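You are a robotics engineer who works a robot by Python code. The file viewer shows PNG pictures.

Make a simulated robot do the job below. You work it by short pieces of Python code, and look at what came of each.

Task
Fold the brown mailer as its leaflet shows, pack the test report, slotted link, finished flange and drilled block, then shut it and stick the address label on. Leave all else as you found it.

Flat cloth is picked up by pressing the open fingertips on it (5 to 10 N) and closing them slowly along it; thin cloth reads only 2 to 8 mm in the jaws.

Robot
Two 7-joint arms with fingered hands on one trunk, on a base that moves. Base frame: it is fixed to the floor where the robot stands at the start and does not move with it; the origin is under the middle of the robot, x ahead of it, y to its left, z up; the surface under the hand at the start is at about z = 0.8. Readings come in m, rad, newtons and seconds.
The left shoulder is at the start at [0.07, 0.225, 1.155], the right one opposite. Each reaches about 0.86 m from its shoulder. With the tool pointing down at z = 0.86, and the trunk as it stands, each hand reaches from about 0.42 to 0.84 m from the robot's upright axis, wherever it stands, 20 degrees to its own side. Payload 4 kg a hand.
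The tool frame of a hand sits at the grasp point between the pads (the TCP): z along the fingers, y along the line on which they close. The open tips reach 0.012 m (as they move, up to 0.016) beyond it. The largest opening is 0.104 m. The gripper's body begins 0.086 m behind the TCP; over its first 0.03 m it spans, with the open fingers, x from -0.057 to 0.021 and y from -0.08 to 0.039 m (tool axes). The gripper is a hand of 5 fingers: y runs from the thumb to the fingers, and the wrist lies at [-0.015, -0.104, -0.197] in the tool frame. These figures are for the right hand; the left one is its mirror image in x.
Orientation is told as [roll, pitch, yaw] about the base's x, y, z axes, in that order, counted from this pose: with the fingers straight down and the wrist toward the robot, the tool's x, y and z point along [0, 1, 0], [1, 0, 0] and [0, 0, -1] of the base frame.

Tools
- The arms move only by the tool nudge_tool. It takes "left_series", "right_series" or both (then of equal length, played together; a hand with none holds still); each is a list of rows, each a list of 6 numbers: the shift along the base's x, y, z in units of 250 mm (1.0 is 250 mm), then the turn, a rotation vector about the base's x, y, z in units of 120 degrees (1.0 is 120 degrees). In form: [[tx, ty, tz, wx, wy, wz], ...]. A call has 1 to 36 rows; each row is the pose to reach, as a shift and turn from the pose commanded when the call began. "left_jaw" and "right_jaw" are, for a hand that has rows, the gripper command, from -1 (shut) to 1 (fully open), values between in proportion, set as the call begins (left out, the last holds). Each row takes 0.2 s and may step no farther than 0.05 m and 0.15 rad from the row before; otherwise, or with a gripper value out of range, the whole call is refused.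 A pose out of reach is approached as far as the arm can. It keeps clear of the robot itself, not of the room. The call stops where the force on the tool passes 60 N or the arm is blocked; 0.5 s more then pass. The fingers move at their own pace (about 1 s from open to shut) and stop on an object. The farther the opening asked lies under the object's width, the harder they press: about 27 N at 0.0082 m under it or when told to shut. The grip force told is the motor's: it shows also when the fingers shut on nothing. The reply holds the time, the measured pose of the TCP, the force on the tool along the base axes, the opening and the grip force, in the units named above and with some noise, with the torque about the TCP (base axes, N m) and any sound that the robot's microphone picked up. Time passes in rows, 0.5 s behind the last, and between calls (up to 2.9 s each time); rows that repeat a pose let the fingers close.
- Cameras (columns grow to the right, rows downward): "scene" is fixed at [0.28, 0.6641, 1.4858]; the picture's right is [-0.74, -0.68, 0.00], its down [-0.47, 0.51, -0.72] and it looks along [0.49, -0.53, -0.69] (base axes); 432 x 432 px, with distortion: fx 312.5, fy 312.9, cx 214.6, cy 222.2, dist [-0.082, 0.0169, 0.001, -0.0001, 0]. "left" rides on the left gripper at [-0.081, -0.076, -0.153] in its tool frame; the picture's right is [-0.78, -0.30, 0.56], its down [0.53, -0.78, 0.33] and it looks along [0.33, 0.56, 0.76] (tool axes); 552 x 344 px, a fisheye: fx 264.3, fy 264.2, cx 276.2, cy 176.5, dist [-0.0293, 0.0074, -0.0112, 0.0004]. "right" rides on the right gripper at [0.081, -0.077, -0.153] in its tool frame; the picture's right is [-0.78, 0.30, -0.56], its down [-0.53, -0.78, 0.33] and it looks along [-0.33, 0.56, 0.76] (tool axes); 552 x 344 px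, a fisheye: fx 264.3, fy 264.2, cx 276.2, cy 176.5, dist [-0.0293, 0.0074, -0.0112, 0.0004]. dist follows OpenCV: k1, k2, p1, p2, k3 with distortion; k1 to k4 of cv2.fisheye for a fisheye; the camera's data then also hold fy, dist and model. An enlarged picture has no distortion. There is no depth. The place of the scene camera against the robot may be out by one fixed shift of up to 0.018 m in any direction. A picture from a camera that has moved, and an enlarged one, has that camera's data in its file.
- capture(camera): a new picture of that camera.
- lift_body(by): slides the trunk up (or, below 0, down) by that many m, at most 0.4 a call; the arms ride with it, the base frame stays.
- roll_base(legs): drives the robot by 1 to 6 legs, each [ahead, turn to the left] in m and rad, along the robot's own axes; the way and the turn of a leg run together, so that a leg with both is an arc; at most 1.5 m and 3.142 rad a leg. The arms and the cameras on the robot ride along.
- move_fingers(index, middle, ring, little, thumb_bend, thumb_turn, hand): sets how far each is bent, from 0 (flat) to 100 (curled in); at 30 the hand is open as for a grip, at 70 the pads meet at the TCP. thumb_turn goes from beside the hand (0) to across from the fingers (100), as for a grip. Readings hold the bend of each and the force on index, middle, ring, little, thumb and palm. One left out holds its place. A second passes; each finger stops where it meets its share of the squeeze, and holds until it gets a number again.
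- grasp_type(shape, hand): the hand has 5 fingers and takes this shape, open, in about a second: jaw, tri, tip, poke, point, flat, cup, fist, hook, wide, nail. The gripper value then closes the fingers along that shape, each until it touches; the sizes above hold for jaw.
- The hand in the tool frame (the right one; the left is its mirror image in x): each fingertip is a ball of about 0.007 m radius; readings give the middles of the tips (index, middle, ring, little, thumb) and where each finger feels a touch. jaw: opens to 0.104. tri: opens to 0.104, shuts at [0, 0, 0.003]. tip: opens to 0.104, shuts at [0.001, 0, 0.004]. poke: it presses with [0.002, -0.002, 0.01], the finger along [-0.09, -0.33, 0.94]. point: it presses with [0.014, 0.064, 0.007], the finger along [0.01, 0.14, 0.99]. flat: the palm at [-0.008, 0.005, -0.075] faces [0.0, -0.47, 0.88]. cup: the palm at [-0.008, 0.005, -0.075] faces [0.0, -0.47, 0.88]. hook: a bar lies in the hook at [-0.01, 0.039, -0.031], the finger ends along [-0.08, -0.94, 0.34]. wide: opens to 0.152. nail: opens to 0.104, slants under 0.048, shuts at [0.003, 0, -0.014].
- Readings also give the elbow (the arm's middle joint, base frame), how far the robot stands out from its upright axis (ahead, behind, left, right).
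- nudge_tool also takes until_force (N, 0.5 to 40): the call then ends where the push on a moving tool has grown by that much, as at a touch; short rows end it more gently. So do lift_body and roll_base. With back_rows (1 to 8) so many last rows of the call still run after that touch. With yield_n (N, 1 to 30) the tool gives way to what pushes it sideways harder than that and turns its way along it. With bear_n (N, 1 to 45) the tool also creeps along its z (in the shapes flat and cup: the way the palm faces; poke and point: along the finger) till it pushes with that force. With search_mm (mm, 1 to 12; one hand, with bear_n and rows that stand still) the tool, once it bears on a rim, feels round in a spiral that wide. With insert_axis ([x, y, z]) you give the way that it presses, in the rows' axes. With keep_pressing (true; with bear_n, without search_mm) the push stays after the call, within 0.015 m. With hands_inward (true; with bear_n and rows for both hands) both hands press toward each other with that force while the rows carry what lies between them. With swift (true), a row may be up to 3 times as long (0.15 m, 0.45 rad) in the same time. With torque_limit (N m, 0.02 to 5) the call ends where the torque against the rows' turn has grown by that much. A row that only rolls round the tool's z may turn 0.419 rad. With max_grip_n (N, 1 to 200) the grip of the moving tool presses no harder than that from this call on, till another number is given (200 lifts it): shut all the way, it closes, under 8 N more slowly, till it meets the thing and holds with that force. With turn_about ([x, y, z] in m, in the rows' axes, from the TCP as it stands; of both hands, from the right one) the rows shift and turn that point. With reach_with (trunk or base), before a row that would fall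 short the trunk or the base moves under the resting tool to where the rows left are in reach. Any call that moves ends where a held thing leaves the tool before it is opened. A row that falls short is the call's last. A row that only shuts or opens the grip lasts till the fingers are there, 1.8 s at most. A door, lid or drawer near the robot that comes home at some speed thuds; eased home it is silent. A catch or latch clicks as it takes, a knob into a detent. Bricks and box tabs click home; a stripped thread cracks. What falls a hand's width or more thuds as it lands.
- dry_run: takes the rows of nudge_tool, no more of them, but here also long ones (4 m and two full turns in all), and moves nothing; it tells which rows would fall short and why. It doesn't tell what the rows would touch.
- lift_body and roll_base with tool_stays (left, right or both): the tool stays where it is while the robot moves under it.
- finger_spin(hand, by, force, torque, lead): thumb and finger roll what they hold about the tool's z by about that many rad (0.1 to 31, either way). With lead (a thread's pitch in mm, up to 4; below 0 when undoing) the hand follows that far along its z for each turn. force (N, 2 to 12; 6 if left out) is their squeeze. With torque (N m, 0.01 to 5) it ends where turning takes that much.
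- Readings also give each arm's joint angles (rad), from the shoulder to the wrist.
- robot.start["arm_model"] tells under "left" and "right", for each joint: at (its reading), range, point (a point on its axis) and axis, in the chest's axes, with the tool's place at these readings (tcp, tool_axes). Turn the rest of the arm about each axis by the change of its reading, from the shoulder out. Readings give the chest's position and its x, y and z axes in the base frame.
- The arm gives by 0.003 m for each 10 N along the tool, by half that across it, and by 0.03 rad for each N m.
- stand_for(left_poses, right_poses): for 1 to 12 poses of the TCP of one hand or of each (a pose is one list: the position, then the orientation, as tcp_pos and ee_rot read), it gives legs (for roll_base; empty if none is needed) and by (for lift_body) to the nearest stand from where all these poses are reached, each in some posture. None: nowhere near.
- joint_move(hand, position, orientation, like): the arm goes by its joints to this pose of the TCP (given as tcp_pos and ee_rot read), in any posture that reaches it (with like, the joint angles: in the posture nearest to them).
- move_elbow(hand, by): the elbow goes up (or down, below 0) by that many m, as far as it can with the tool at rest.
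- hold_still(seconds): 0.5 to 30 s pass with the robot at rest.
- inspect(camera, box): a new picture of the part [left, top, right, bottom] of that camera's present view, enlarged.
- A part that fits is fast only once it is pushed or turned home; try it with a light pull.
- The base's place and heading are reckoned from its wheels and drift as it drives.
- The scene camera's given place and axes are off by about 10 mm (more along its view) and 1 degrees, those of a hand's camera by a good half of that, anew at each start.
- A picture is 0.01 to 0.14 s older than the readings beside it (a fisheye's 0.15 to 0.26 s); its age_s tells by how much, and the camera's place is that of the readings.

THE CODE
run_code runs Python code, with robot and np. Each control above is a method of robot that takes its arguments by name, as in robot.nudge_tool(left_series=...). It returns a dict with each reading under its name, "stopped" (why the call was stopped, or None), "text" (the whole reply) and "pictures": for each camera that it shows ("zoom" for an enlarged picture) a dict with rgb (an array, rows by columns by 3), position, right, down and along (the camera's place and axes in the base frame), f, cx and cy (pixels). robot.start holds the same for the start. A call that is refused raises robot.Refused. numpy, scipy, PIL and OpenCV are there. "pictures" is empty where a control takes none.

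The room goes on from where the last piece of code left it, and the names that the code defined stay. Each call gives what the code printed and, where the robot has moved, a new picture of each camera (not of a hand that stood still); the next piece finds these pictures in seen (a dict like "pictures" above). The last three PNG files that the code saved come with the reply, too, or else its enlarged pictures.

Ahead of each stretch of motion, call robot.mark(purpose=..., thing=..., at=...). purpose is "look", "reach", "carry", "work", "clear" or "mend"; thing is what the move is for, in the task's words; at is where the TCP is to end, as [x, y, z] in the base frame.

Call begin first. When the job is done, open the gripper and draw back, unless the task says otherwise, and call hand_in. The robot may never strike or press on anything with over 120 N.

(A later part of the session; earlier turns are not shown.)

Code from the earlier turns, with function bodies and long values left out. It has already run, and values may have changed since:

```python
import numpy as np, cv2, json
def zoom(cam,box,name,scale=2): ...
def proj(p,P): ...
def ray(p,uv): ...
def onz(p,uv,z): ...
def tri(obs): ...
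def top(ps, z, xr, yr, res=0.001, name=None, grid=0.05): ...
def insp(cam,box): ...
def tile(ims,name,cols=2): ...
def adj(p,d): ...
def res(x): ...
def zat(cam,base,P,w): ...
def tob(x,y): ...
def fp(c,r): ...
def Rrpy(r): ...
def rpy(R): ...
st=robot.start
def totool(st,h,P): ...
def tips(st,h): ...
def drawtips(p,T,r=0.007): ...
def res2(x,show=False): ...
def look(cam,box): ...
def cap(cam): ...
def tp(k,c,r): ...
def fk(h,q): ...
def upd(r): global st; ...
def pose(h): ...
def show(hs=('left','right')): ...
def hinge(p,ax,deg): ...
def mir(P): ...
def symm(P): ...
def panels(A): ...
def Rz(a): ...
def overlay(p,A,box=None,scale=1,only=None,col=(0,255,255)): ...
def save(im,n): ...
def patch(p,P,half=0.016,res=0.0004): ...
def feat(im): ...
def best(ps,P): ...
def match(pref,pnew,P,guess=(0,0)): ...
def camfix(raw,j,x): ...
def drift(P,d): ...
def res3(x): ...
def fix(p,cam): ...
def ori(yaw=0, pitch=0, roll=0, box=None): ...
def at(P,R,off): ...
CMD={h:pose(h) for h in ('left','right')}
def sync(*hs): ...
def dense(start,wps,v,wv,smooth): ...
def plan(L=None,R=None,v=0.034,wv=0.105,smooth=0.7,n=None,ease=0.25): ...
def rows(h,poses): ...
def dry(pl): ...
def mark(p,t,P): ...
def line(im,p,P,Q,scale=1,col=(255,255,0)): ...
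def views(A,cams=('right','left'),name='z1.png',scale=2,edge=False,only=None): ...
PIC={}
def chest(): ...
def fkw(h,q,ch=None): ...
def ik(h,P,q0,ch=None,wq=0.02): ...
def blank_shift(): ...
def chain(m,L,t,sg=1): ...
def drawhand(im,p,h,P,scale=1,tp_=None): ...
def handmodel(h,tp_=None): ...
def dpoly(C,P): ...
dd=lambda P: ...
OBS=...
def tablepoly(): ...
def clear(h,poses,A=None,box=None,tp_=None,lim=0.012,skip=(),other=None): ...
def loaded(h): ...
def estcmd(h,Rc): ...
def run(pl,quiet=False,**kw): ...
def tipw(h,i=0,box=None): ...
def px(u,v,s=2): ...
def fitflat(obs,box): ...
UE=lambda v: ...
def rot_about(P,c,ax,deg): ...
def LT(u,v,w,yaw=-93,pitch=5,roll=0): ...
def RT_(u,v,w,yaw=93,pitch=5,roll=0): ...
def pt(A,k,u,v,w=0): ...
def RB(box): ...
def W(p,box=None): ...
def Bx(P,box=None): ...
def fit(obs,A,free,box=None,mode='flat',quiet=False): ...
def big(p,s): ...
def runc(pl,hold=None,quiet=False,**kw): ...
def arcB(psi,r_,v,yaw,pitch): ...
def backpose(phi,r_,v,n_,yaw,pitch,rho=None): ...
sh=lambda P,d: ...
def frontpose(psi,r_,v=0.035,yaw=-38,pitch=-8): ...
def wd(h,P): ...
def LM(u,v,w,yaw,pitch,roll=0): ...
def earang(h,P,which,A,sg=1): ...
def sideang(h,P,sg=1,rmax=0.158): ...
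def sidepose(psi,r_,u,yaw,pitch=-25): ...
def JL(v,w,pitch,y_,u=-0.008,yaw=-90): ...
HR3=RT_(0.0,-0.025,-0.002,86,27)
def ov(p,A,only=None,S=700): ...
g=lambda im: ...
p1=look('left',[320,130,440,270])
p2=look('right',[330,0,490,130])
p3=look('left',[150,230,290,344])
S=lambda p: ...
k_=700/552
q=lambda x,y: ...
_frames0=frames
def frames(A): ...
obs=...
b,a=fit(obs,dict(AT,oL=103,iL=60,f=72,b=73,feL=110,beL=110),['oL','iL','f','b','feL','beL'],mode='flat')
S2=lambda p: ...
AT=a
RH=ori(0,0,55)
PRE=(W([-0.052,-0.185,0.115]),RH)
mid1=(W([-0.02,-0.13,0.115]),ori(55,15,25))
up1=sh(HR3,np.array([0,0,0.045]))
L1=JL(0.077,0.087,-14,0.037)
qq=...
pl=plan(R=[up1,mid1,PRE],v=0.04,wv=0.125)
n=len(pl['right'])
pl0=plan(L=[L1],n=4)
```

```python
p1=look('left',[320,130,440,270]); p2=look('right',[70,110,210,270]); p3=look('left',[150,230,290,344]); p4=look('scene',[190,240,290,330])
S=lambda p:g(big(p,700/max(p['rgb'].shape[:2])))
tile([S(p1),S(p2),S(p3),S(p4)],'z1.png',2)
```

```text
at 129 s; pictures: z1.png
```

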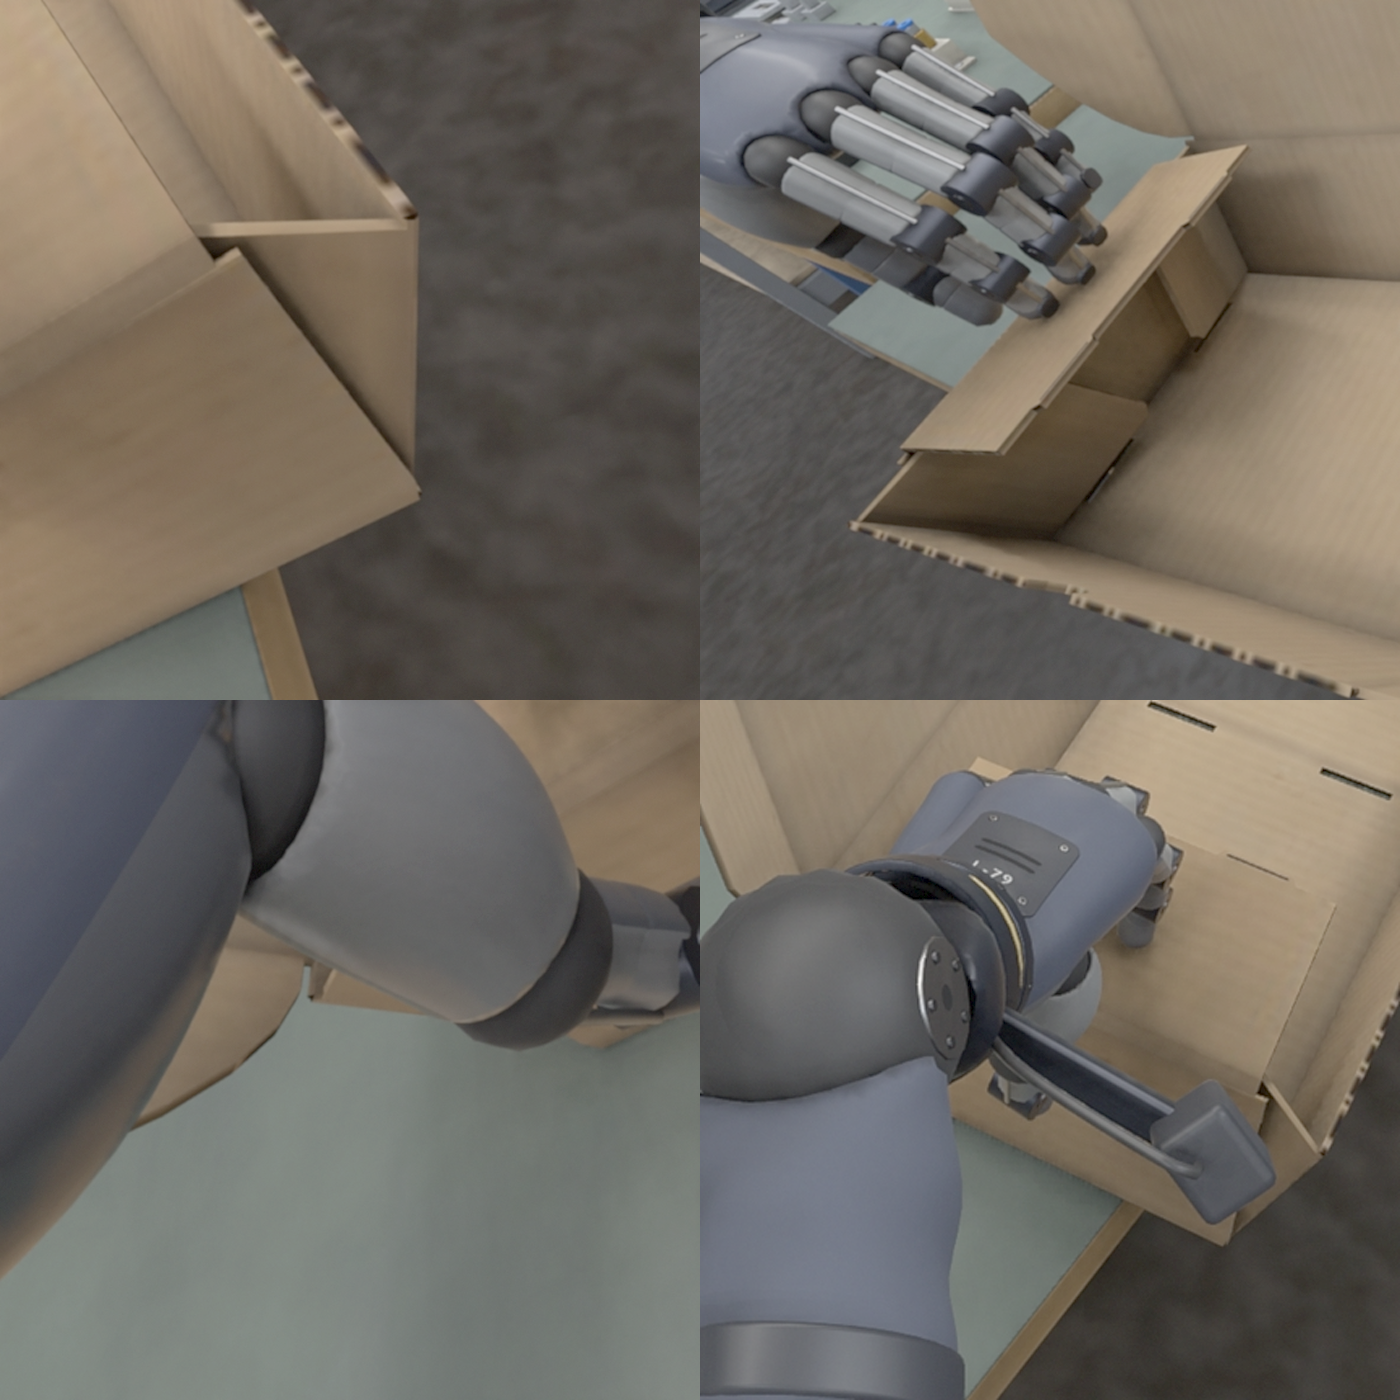

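```python
k4=700/432; q4=lambda x,y:((x-700+.5)/k4-.5,(y-700+.5)/k4-.5)
obs=[(p1,q(420,495),'oL',-0.080,0.1253),(p1,q(238,250),'oL',-0.080,0.202),(p1,q(417,214),'f',-0.157,0.121),
(p2,q(1005-700,453),'iL',-0.0735,0.2842),(p2,q(1245-700,148),'iL',0.0735,0.2842),(p2,q(1146-700,403),'feL',-0.0845,0.195),(p2,q(1197-700,337),'beL',0.0845,0.195),(p2,q(1248-700,273),'base',0.080,0.121),(p2,q(853-700,523),'f',-0.157,0.121),
(p3,q(312,998-700),'b',0.157,0.121),(p3,q(600,1048-700),'oL',0.080,0.1253),(p4,q4(1335,903),'iL',-0.0735,0.2842),(p4,q4(1225,1245),'oL',-0.080,0.1253),(p4,q4(1323,1152),'f',-0.157,0.121),(p4,q4(1355,783),'base',-0.042,-0.117),(p4,q4(1182,716),'base',0.042,-0.117),
(PIC['right'],px(506,1212-688),'base',-0.042,-0.117),(PIC['right'],px(552,1094-688),'base',0.042,-0.117),(PIC['right'],px(612,718-688),'dR',0.2806,-0.1813)]
b,a=fit(obs,AT,['oL','iL','f','b','feL','beL','lid'],mode='flat')
for k,u_ in (('feL',-1),('beL',1)):
    for P in ((0.1517,0.170),): print(k,pt(a,k,u_*P[0],P[1]).round(4))
for v_,k in ((0.202,'oL'),(0.209,'sL'),(0.2842,'iL')): print(k,pt(a,k,0,v_).round(4))
print(Bx(tips(st,'left'),b).round(4))
```

```text
res mm [1.5 2.2 1.9 1.4 2.4 0.7 0.7 1.  1.1 2.8 2.1 1.2 0.5 0.1 0.5 0.8 3.4 2.8
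 3.4]
{'b': 70.9, 'lid': 5.7, 'dL': 27.5, 'beL': 117.4, 'f': 72.0, 'feL': 114.2, 'oL': 99.6, 'iL': 69.2} shift [ 0.0016 -0.0028  0.    ] turn 0.3 [0. 0.]
feL [-0.0596  0.101   0.082 ]
beL [0.0623 0.0984 0.082 ]
oL [0.     0.1126 0.0756]
sL [0.     0.1077 0.0807]
iL [0.     0.0339 0.0953]
[[-0.0146  0.0829  0.0969]
 [ 0.0031  0.0759  0.0974]
 [ 0.0198  0.0797  0.1021]
 [ 0.034   0.0817  0.1132]
 [-0.0079  0.1523  0.0781]]
at 129 s; pictures: none, as the robot has not moved
```

```python
BOX=b; AT=a; U=RB(BOX)[:,0]; V=RB(BOX)[:,1]
TH=np.array([0.0002,-0.06,0.001]); IX=np.array([0.0006,0.057,0.004])
def earpt(k,phi,s,w,off=0.0095):
    su=-1 if k[0]=='f' else 1; sv=-1 if k[-1]=='R' else 1
    A=dict(AT); A[k]=phi
    f=lambda r:pt(A,k,su*(0.08+r),sv*(0.121+s),-off)
    r=0.04+(w-f(0.04)[2])/(f(0.05)[2]-f(0.04)[2])*0.01
    return f(r)
Rr=ori(0,0,50)
FE=[at(W([-0.123,-0.178,0.075]),Rr,TH)]+[at(W(earpt('feR',ph,0.048,0.05,o)),Rr,TH) for ph,o in ((-6,.012),(25,.0095),(55,.0095),(85,.0095),(110,.0095),(127,.0095))]
TR=[at(W([0.068,-0.16,0.052]),Rr,IX),at(W([0.080,-0.212,0.052]),Rr,IX),at(W([0.116,-0.212,0.05]),Rr,IX)]
BE=[at(W(earpt('beR',ph,0.048,0.05,o)),Rr,IX) for ph,o in ((-6,.012),(25,.009),(55,.009),(85,.009),(110,.009),(127,.009))]
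for P in FE+TR+BE: print(Bx(P[0]+P[1]@TH).round(3),Bx(P[0]+P[1]@IX).round(3),clear('right',[P],dict(AT,feR=85 if any(P is x for x in TR+BE) else 0),lim=0.012))
plA=plan(R=FE,v=0.024,smooth=0.5); print(len(plA['right'])); dry(plA)
```

```text
[-0.123 -0.178  0.075] [-0.006 -0.175  0.073] {}
[-0.114 -0.167  0.05 ] [ 0.003 -0.165  0.048] {'feR': (np.float64(5.2), 'thumb2', 0)}
[-0.084 -0.169  0.05 ] [ 0.033 -0.166  0.048] {'feR': (np.float64(4.1), 'thumb2', 0)}
[-0.061 -0.156  0.05 ] [ 0.056 -0.154  0.048] {}
[-0.047 -0.135  0.05 ] [ 0.07  -0.132  0.048] {}
[-0.045 -0.114  0.05 ] [ 0.072 -0.111  0.048] {}
[-0.05 -0.1   0.05] [ 0.067 -0.097  0.048] {}
[-0.049 -0.163  0.054] [ 0.068 -0.16   0.052] {}
[-0.037 -0.215  0.054] [ 0.08  -0.212  0.052] {'label': (np.float64(5.6), 'palm', 0)}
[-0.001 -0.215  0.052] [ 0.116 -0.212  0.05 ] {'stand': (np.float64(1.7), 'palm', 0), 'standside': (np.float64(1.7), 'palm', 0), 'label': (np.float64(5.9), 'palm', 0)}
[-0.002 -0.17   0.052] [ 0.115 -0.167  0.05 ] {'beR': (np.float64(-0.5), 'index2', 0)}
[-0.033 -0.171  0.052] [ 0.084 -0.168  0.05 ] {'beR': (np.float64(6.2), 'index3', 0)}
[-0.056 -0.158  0.052] [ 0.061 -0.156  0.05 ] {}
[-0.069 -0.137  0.052] [ 0.048 -0.134  0.05 ] {'feR': (np.float64(6.0), 'thumb3', 0)}
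[-0.071 -0.116  0.052] [ 0.046 -0.113  0.05 ] {'feR': (np.float64(-6.1), 'thumb3', 0)}
[-0.066 -0.102  0.052] [ 0.051 -0.099  0.05 ] {'feR': (np.float64(-9.9), 'thumb2', 0)}
8
DRY every row is in reach
right fingertips at the last pose, as now bent (base frame): [[0.638, 0.091, 0.849], [0.59, 0.033, 0.874], [0.591, 0.015, 0.869], [0.592, 0.004, 0.863], [0.526, 0.062, 0.85]]
at 129 s; pictures: scene
```

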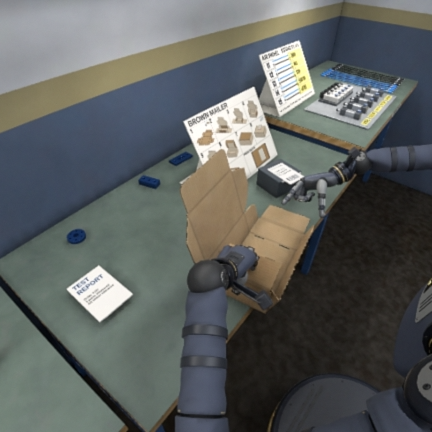

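```python
HL=L1
mark('work','front right ear of the mailer',FE[-1][0])
r=runc(plA,hold={'left':HL})
print(Bx(tips(st,'right')).round(4)[[0,4]],st['right_fingertips'])
AT.update(feR=120)
ims=[]
for c in ('right','scene'):
    p=cap(c); PIC[c]=p; im=overlay(p,AT,scale=2)
    for k in ('label','stand'):
        for i in range(4): line(im,p,OBS[k][i],OBS[k][(i+1)%4],2)
    ims.append(im)
tile(ims,'z1.png',1)
```

```text
left off by [-0.     -0.0031  0.0068] 0.034
t 132.0 stopped None
left [0.5137, 0.2797, 0.8913] [  0.7 -15.8 -77.1] F [1.6, -2.9, 14.4] T [-0.51, -0.23, -0.03] ff [0.1, 13.5, 0.0, 0.0, 0.1, 0.0] op 0.0601 q [0.714, 0.738, -0.808, 1.969, 1.468, -1.047, -0.536]
right [0.5836, 0.0771, 0.8498] [50.   0.4 13.7] F [1.1, -0.5, 0.9] T [-0.04, 0.03, 0.03] ff [0.0, 0.0, 0.1, 0.1, 1.2, 0.0] op 0.0956 q [0.918, 1.068, -1.325, 1.768, 1.894, -0.384, 0.304]
[[ 0.0671 -0.0955  0.0456]
 [-0.0481 -0.0977  0.0486]] [[0.0006, 0.0558, 0.0041], [-0.0088, -0.0043, -0.0463], [-0.0249, -0.0071, -0.0562], [-0.0362, -0.0081, -0.0609], [0.0012, -0.0595, 0.0015]]
at 133 s; pictures: scene, right, left, z1.png
```

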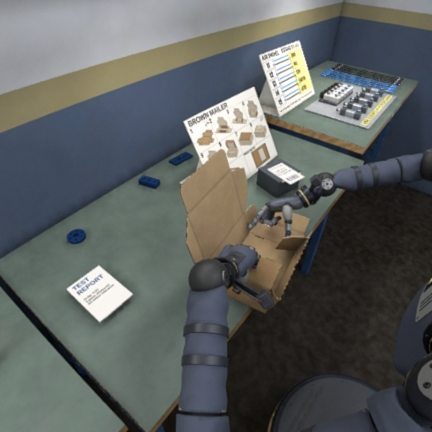

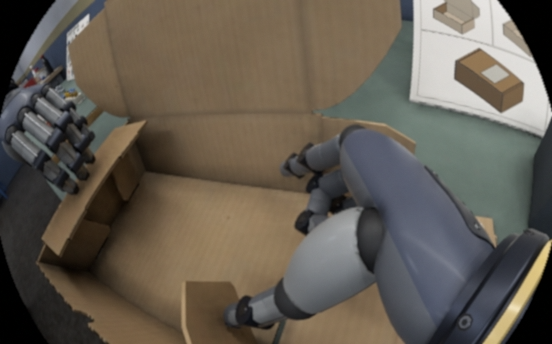

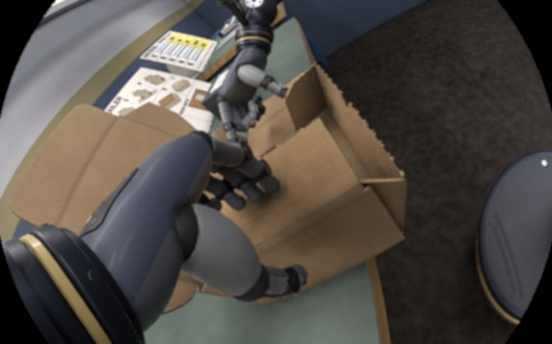

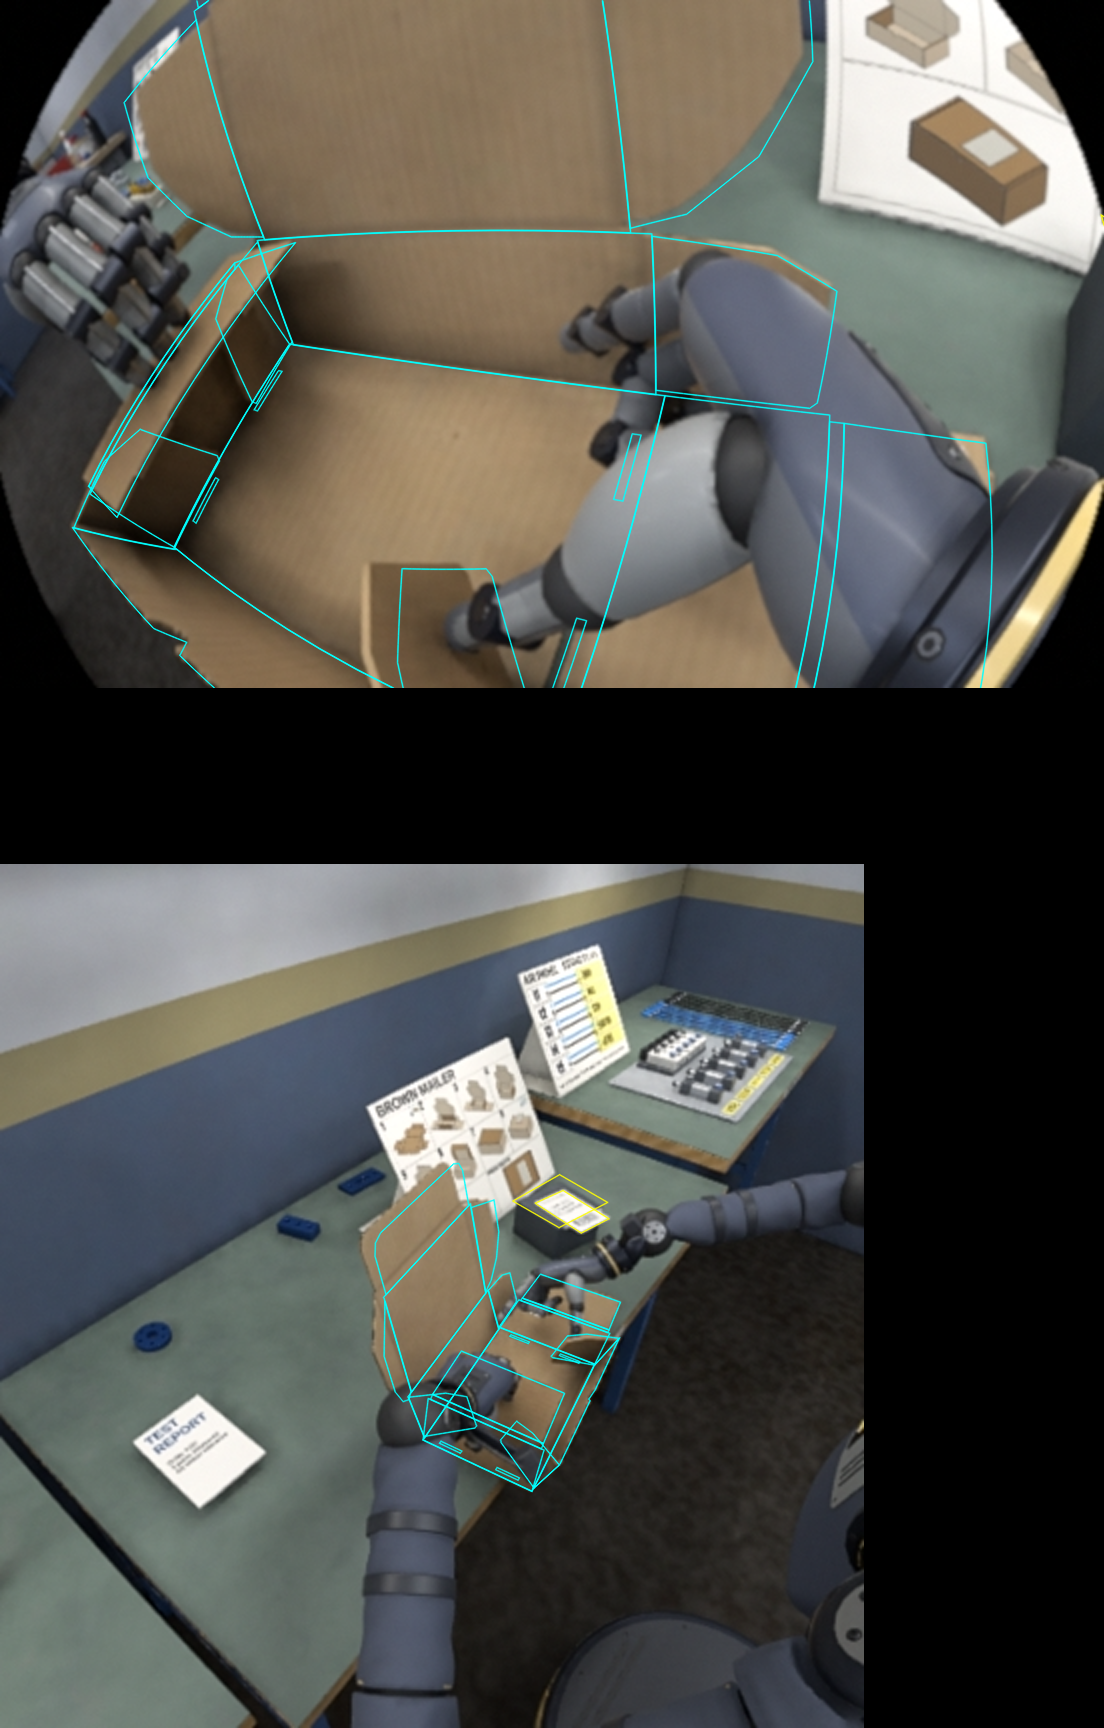

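```python
AT.update(lid=2,feR=85)
R32=ori(0,0,32); R40=ori(0,0,40)
TR=[at(W([0.068,-0.155,0.052]),ori(0,0,42),IX),at(W([0.078,-0.213,0.052]),R32,IX),at(W([0.120,-0.213,0.048]),R32,IX)]
BE=[at(W(earpt('beR',ph,0.048,0.048,o)),R_,IX) for ph,o,R_ in ((-6,.015,R32),(25,.009,R32),(55,.009,R40),(85,.009,ori(0,0,46)),(110,.009,Rr),(126,.009,Rr))]
plB=plan(R=TR+BE,v=0.026,smooth=0.4); n=len(plB['right']); print(n)
for P in plB['right']: print(Bx(P[0]+P[1]@TH).round(3),Bx(P[0]+P[1]@IX).round(3),{k:(float(v[0]),v[1]) for k,v in clear('right',[P],AT,lim=0.02).items()})
dry(plB)
```

```text
13
[-0.05  -0.12   0.051] [ 0.067 -0.118  0.05 ] {'feR': (-7.4, 'thumb3')}
[-0.049 -0.143  0.053] [ 0.068 -0.14   0.051] {'feR': (9.2, 'thumb3')}
[-0.047 -0.168  0.054] [ 0.07  -0.165  0.052] {}
[-0.043 -0.194  0.054] [ 0.074 -0.192  0.052] {'beR': (16.3, 'index3')}
[-0.031 -0.213  0.054] [ 0.086 -0.211  0.051] {'beR': (13.3, 'index3')}
[-0.005 -0.213  0.051] [ 0.112 -0.211  0.049] {'beR': (13.9, 'index3')}
[ 0.002 -0.192  0.05 ] [ 0.119 -0.19   0.048] {'beR': (7.6, 'index3')}
[-0.007 -0.171  0.05 ] [ 0.11  -0.169  0.048] {'beR': (-6.2, 'index2')}
[-0.032 -0.169  0.05 ] [ 0.085 -0.167  0.048] {'beR': (5.2, 'index3')}
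[-0.051 -0.16   0.05 ] [ 0.066 -0.158  0.048] {}
[-0.065 -0.143  0.05 ] [ 0.052 -0.141  0.048] {'feR': (11.1, 'thumb3')}
[-0.07  -0.122  0.05 ] [ 0.047 -0.12   0.048] {'f': (17.8, 'thumb3'), 'feR': (-5.6, 'thumb3')}
[-0.067 -0.103  0.05 ] [ 0.05  -0.1    0.048] {'feR': (-10.0, 'thumb2')}
DRY every row is in reach
right fingertips at the last pose, as now bent (base frame): [[0.622, 0.084, 0.849], [0.574, 0.027, 0.873], [0.575, 0.01, 0.867], [0.577, -0.001, 0.862], [0.514, 0.058, 0.851]]
at 135 s; pictures: scene
```

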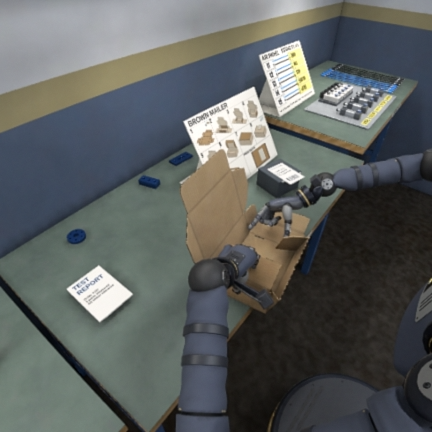

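```python
mark('work','back right ear of the mailer',BE[-1][0])
R75=ori(0,0,74)
OV=(W([0.0,-0.118,0.108]),R75)
plB=plan(R=TR+BE,v=0.024,smooth=0.35)
old=CMD['right']; CMD['right']=BE[-1]
pl2=plan(R=[(W([-0.003,-0.135,0.07]),ori(0,0,58)),(W([0.0,-0.135,0.10]),ori(0,0,68)),OV],v=0.024,smooth=0.4); CMD['right']=old
print(clear('right',pl2['right'],dict(AT,beR=85),lim=0.015))
r=runc({'right':plB['right']+[BE[-1]]},hold={'left':HL},quiet=True); print(st['right_ft_force'],st['right_finger forces'],st['stopped'])
mark('reach','right ears of the mailer',OV[0])
r=runc(pl2,hold={'left':HL})
print(Bx(tips(st,'right')).round(4))
AT.update(feR=85,beR=85)
views(AT,('right','left'))
p4=look('scene',[225,190,325,290]); save(g(big(p4,2)),'z2.png')
```

```text
{'beR': (np.float64(-6.6), 'index2', 0), 'feR': (np.float64(-6.4), 'thumb3', 0)}
left off by [ 0.0002 -0.0032  0.0076] 0.03
[1.2, -3.0, 1.1] [1.5, 0.0, 0.1, 0.1, 2.3, 0.0] None
right off by [ 0.0026  0.0016 -0.0012] 0.003
left off by [ 0.0007 -0.0017  0.0071] 0.03
t 140.8 stopped None
left [0.5144, 0.2811, 0.8916] [  0.8 -15.5 -77. ] F [1.0, -0.6, 12.8] T [-0.46, -0.26, -0.02] ff [0.0, 13.0, 0.1, 0.0, 0.1, 0.0] op 0.0603 q [0.712, 0.74, -0.81, 1.967, 1.464, -1.047, -0.538]
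right [0.5794, 0.0579, 0.9084] [74.   0.  13.2] F [0.3, 1.4, -1.3] T [-0.03, 0.0, -0.01] ff [0.0, 0.1, 0.1, 0.0, 0.0, 0.0] op 0.0969 q [0.541, 1.047, -0.85, 1.67, 2.532, -0.6, -0.157]
[[ 0.0605 -0.115   0.1064]
 [-0.0016 -0.164   0.1111]
 [-0.0044 -0.1779  0.0983]
 [-0.0054 -0.1855  0.0888]
 [-0.0575 -0.1145  0.1066]]
at 143 s; pictures: scene, right, z1.png, z2.png
```

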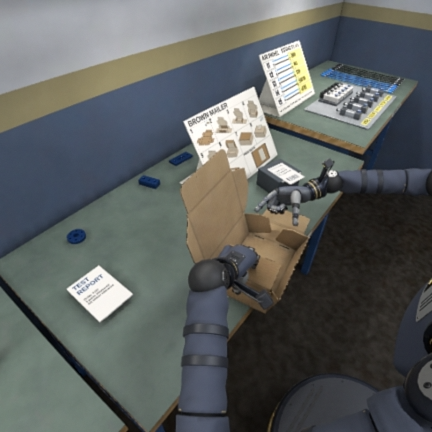

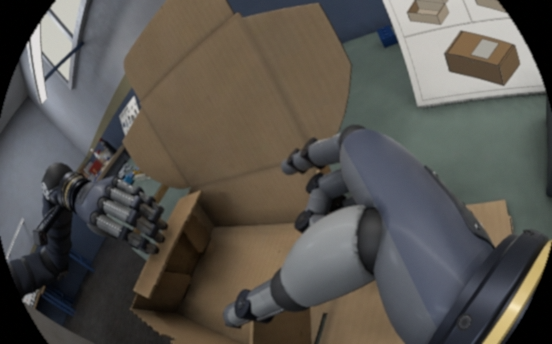

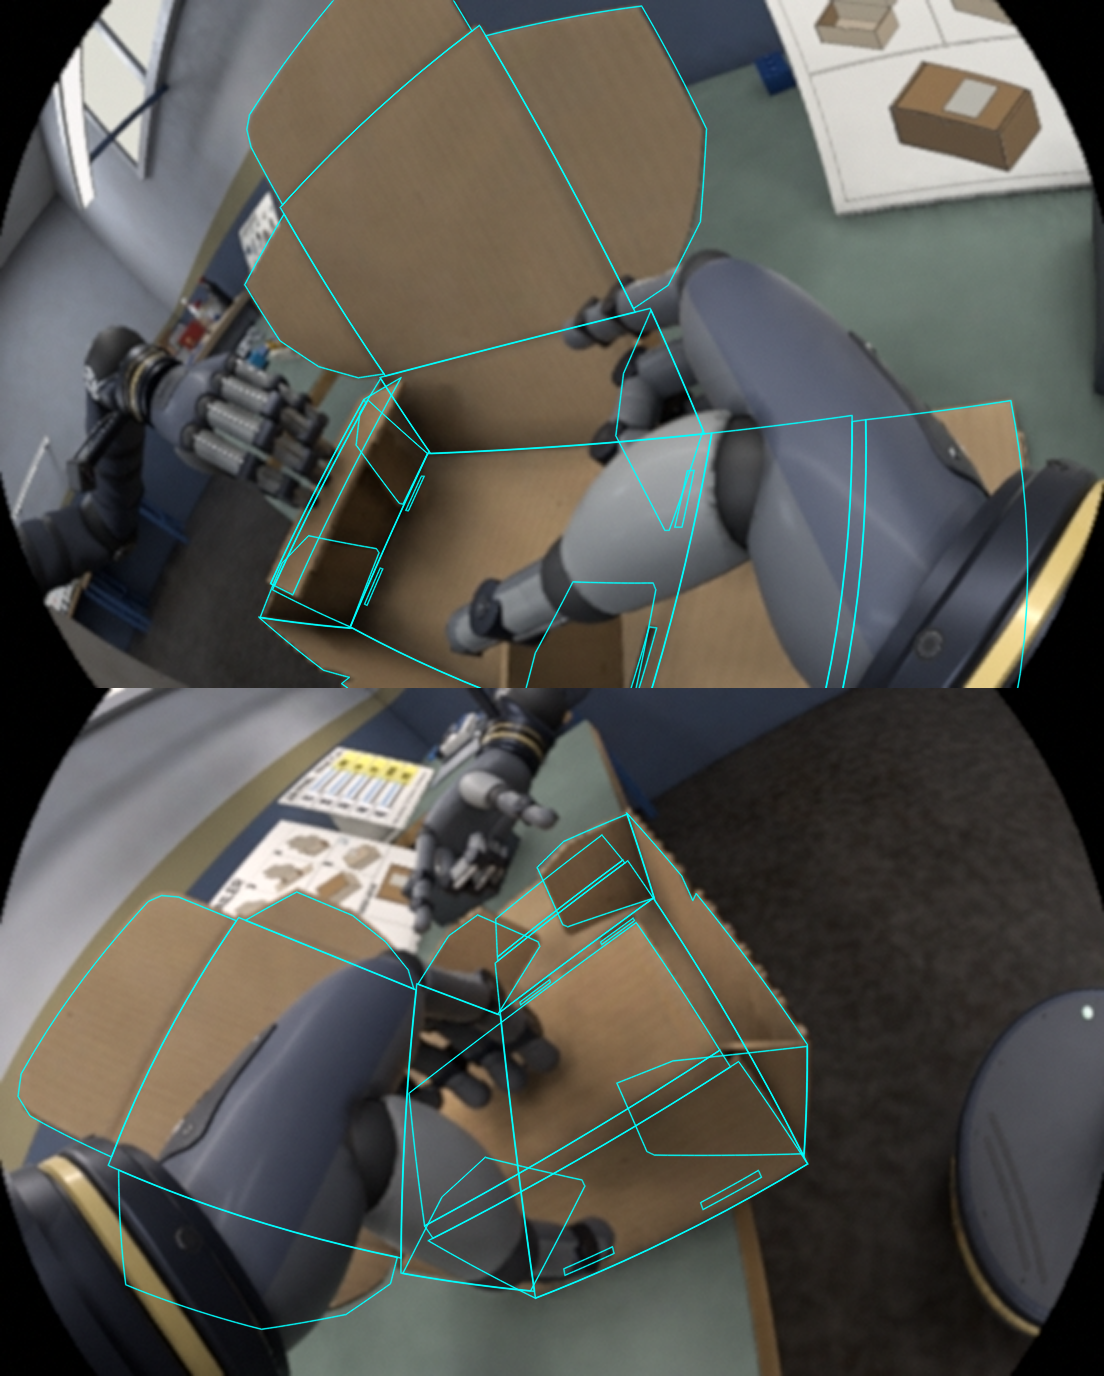

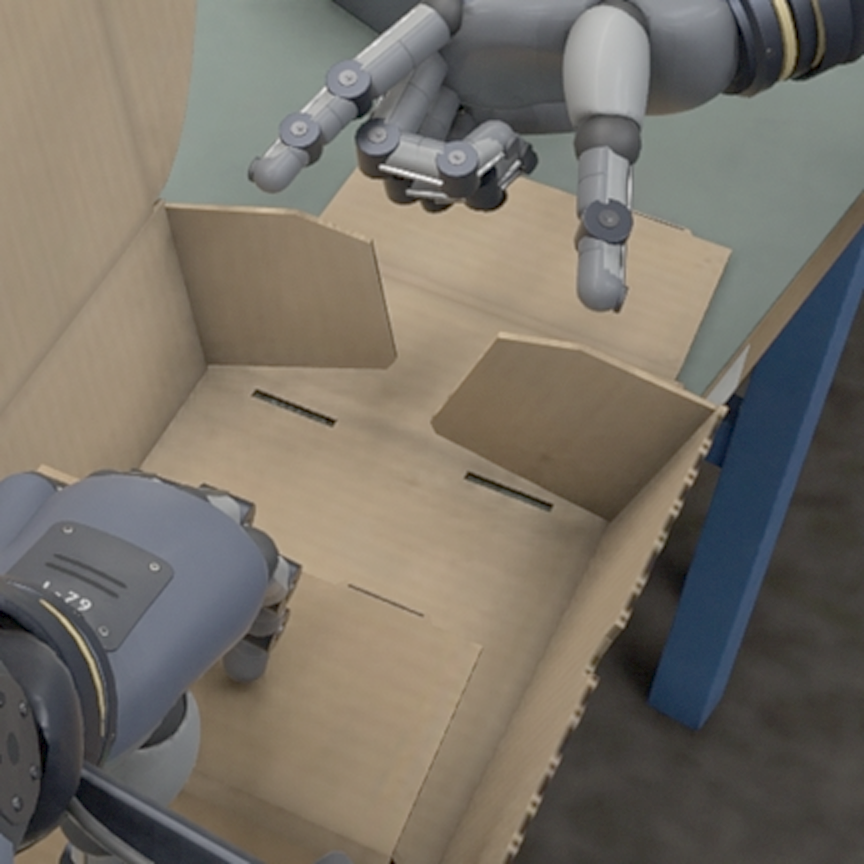

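```python
obs=[(p4,px(372,241),'beR',0.1395,-0.195),(p4,px(396,355),'beR',0.0858,-0.195),(p4,px(500,335),'feR',-0.1395,-0.195),(p4,px(432,424),'feR',-0.0858,-0.195),(p4,px(162,204),'b',0.157,-0.121),(p4,px(722,410),'f',-0.157,-0.121),(p4,px(294,408),'base',0.042,-0.117),(p4,px(509,492),'base',-0.042,-0.117),(p4,px(298,211),'beR',0.1517,-0.170),(p4,px(578,345),'feR',-0.1517,-0.170),
(PIC['left'],px(808,1162-688),'oL',-0.08,0.1253),(PIC['left'],px(536,1297-688),'oL',0.08,0.1253)]
b,a=fit(obs,AT,['f','b','feR','beR'],mode='flat')
AT=a
for k,u_ in (('feR',-1),('beR',1)):
    for P in ((0.156,0.121),(0.1517,0.170),(0.1395,0.195)): print(k,Bx(W(pt(a,k,u_*P[0],-P[1]),b)).round(4))
im=overlay(p4,a,box=b,scale=2); drawhand(im,p4,'right',pose('right'),2); save(im,'z1.png')
```

```text
res mm [1.  0.9 0.4 0.5 1.9 2.5 0.2 0.1 0.2 1.4 1.5 1.3]
{'b': 72.4, 'lid': 2.0, 'dL': 27.5, 'beL': 117.4, 'f': 72.9, 'feL': 114.2, 'oL': 99.6, 'iL': 69.2, 'feR': 99.1, 'beR': 80.6} shift [-0.0008  0.0013  0.    ] turn -0.0 [0. 0.]
feR [-0.1032 -0.1197  0.0727]
feR [-0.0557 -0.1119  0.0827]
feR [-0.0285 -0.108   0.0783]
beR [ 0.1021 -0.1197  0.0724]
beR [ 0.0548 -0.1277  0.083 ]
beR [ 0.0276 -0.1318  0.0788]
at 143 s; pictures: z1.png
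```

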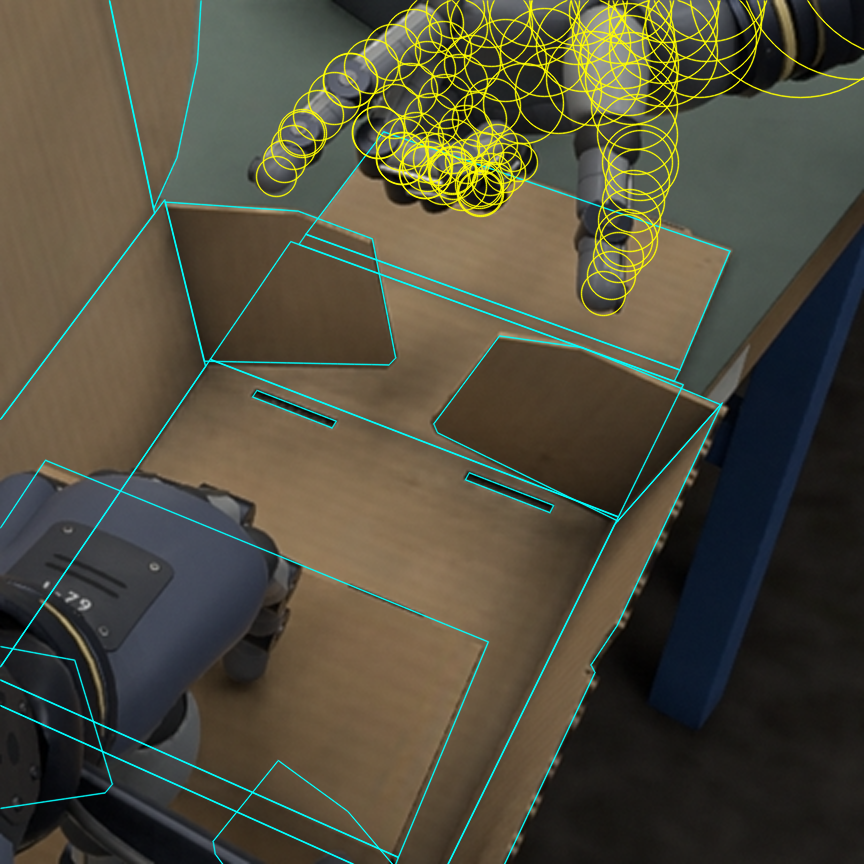

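```python
RS=ori(-8,0,75)
S0=(W([0.001,-0.115,0.094]),RS); S1=(W([0.001,-0.115,0.080]),RS)
print(Bx(S1[0]+np.array(st['right_fingertips'])@RS.T).round(4))
print(clear('right',[S0,(W([0.001,-0.115,0.075]),RS)],AT,lim=0.02))
L2=JL(0.083,0.105,-14,0.037)
pl=plan(R=[S0,S1],n=5); pl2=plan(L=[L2],n=3)
pl={'right':pl['right']+[S1]*1,'left':[HL]*3+pl2['left']}
mark('work','front and back walls of the mailer',S1[0])
r=runc(pl)
print(Bx(tips(st,'right')).round(4)[[0,4]],st['right_fingertips'],st.get('right_touch')); print(Bx(tips(st,'left')).round(4))
AT.update(oL=92,iL=68,feL=95,beL=95)
views(AT,('right','left'))
p4=look('scene',[225,190,325,290]); save(g(big(p4,2)),'z2.png')
```

```text
[[ 0.0583 -0.1209  0.0796]
 [-0.0098 -0.1609  0.0835]
 [-0.0145 -0.1742  0.0705]
 [-0.0165 -0.1814  0.0608]
 [-0.0585 -0.1043  0.0799]]
{'beR': (np.float64(-5.3), 'index3', 1), 'feR': (np.float64(-5.3), 'thumb3', 1)}
right off by [-0.0001 -0.0005  0.0051] 0.004
t 145.6 stopped None
left [0.514, 0.2863, 0.9031] [  0.2 -14.1 -76.9] F [0.0, 0.1, 0.5] T [-0.03, 0.02, -0.02] ff [0.4, 0.6, 0.0, 0.0, 0.0, 0.0] op 0.0596 q [0.745, 0.745, -0.805, 1.979, 1.475, -1.089, -0.501]
right [0.577, 0.059, 0.8867] [75.2  0.   5.2] F [-0.2, 0.6, 12.3] T [-0.02, 0.2, -0.07] ff [3.8, 0.0, 0.1, 0.0, 7.2, 0.1] op 0.0962 q [0.347, 1.023, -0.714, 1.742, 2.473, -0.438, -0.143]
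[[ 0.058  -0.1223  0.0838]
 [-0.0581 -0.104   0.0877]] [[-0.0009, 0.0576, 0.0016], [-0.0088, -0.0043, -0.0463], [-0.0249, -0.0071, -0.0562], [-0.0362, -0.0081, -0.0609], [0.0033, -0.0599, 0.0022]] [[-0.0049, 0.0567, -0.0046], None, None, None, [-0.0031, -0.058, 0.0033]]
[[-0.0137  0.084   0.1064]
 [ 0.0029  0.0841  0.1065]
 [ 0.0201  0.0832  0.1112]
 [ 0.0344  0.0849  0.1224]
 [-0.0076  0.1565  0.0894]]
at 148 s; pictures: scene, right, left, z1.png, z2.png
```

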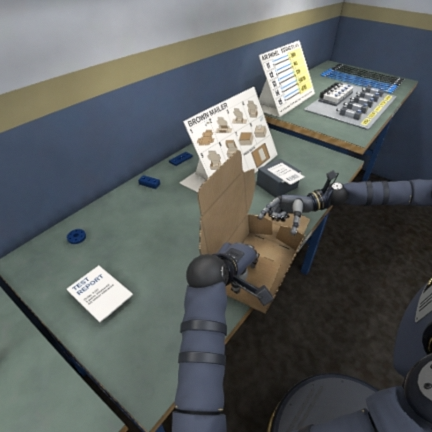

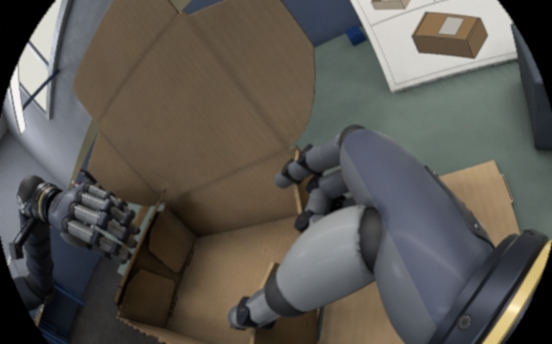

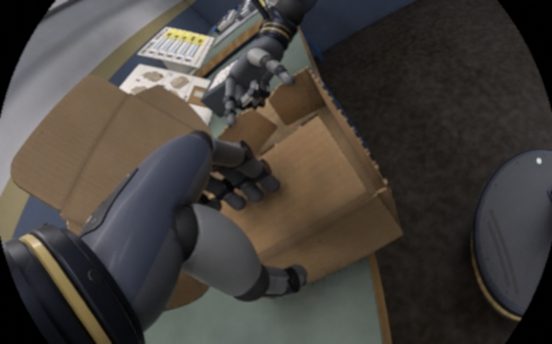

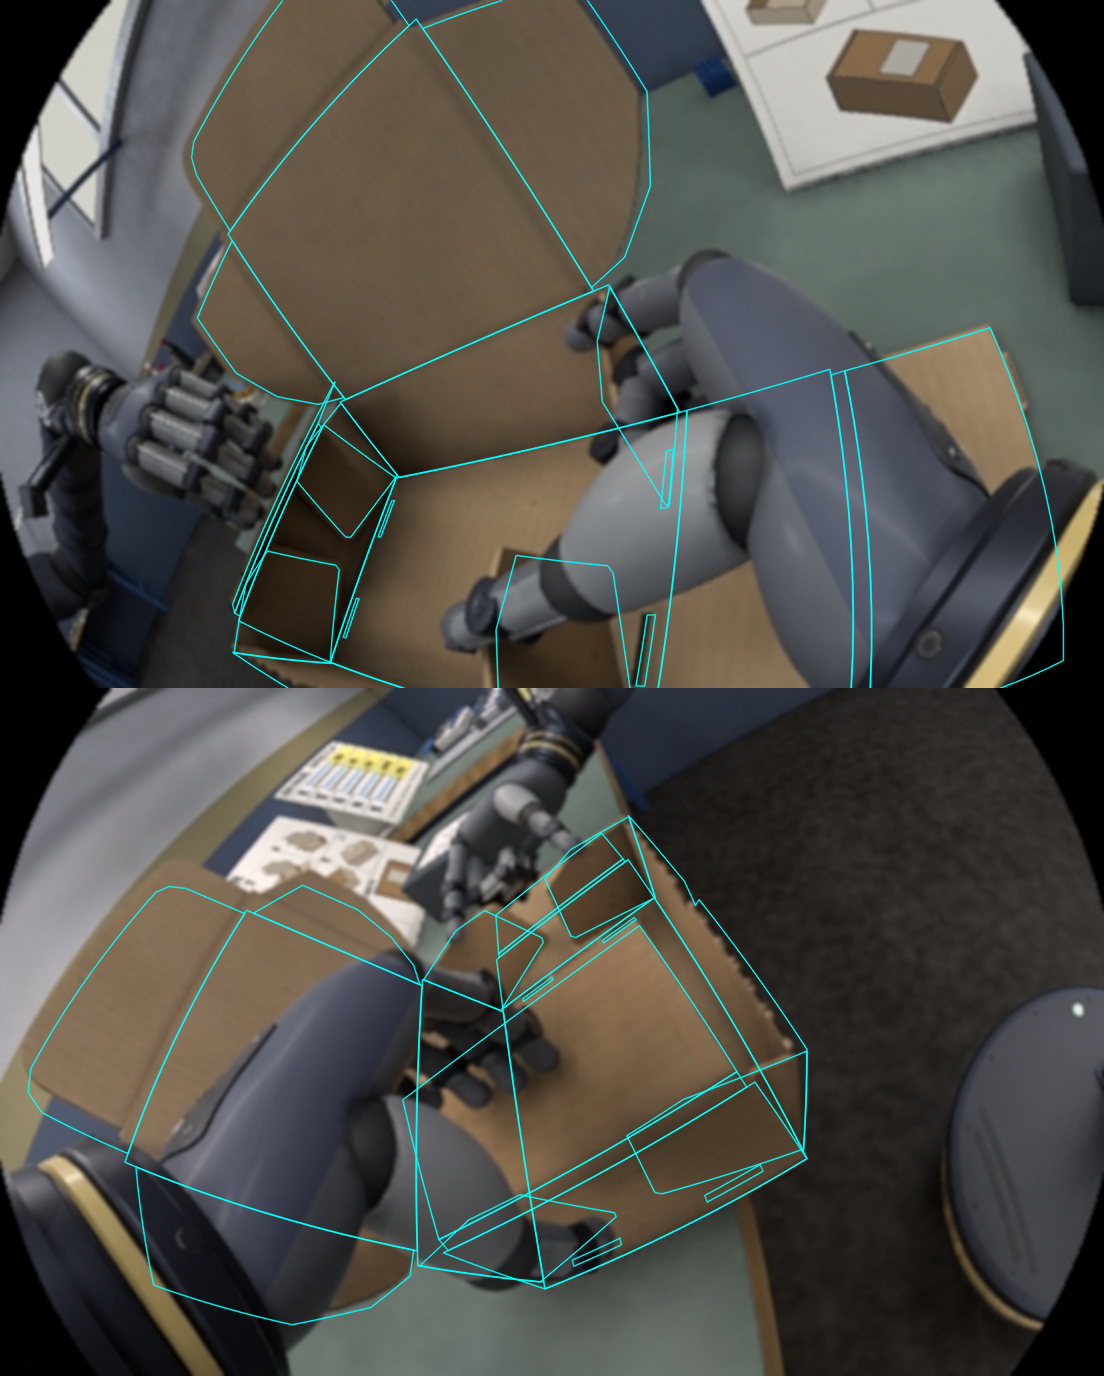

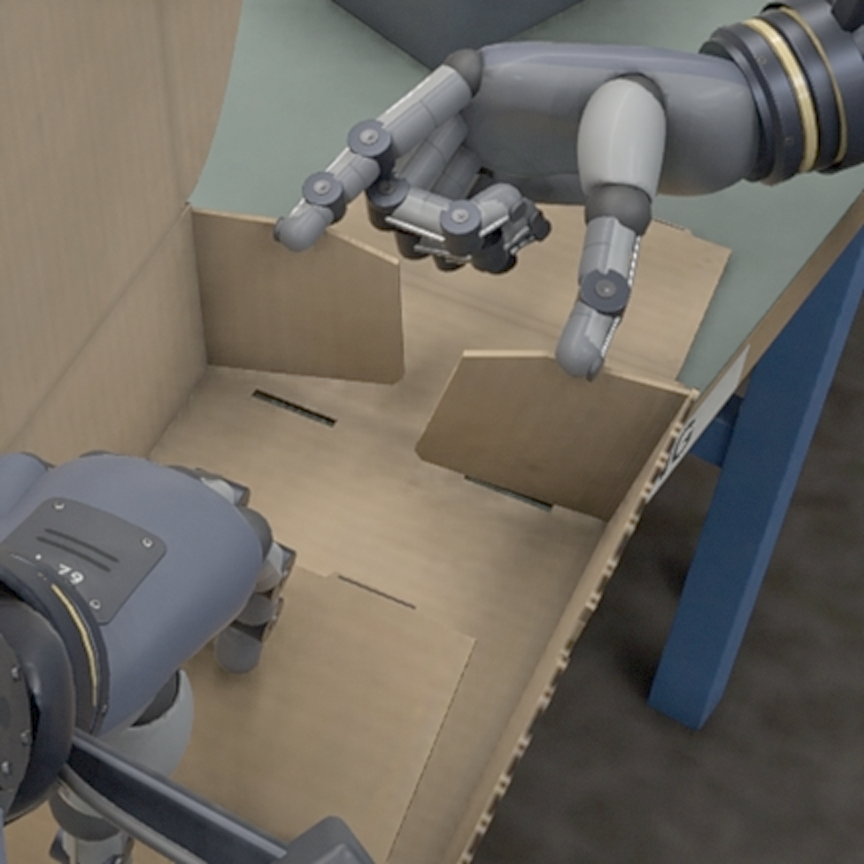

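```python
S2=(W([0.001,-0.117,0.0745]),RS)
pl=plan(R=[S2],n=4)
r=runc(pl,hold={'left':L2},right_jaw=0.33)
print(Bx(tips(st,'right')).round(4)[[0,4]],st['right_fingertips'],st.get('right_touch'))
AT.update(f=88,b=88,feR=100,beR=88)
views(AT,('right','left'))
p4=look('scene',[225,190,325,290]); save(g(big(p4,2)),'z2.png')
```

```text
t 150.9 stopped None
left [0.5145, 0.2861, 0.9028] [  0.2 -14.1 -76.9] F [0.5, 0.6, 1.2] T [-0.05, -0.01, -0.02] ff [1.0, 0.0, 0.0, 0.0, 0.1, 0.0] op 0.0612 q [0.745, 0.745, -0.805, 1.979, 1.477, -1.089, -0.503]
right [0.5792, 0.0572, 0.8758] [74.8 -0.1  5.4] F [-0.2, -0.9, 5.2] T [0.0, -0.13, 0.0] ff [3.9, 0.1, 0.0, 0.1, 1.9, 0.0] op 0.0402 q [0.332, 1.005, -0.702, 1.717, 2.473, -0.456, -0.173]
[[ 0.025  -0.1174  0.0752]
 [-0.0199 -0.1112  0.0756]] [[0.0018, 0.0223, 0.003], [-0.009, -0.0036, -0.051], [-0.0242, -0.0068, -0.0587], [-0.036, -0.0076, -0.0641], [0.0023, -0.0231, 0.0028]] [[-0.0035, 0.0323, -0.0085], None, None, None, [-0.0044, -0.031, -0.008]]
at 152 s; pictures: scene, right, z1.png, z2.png
```

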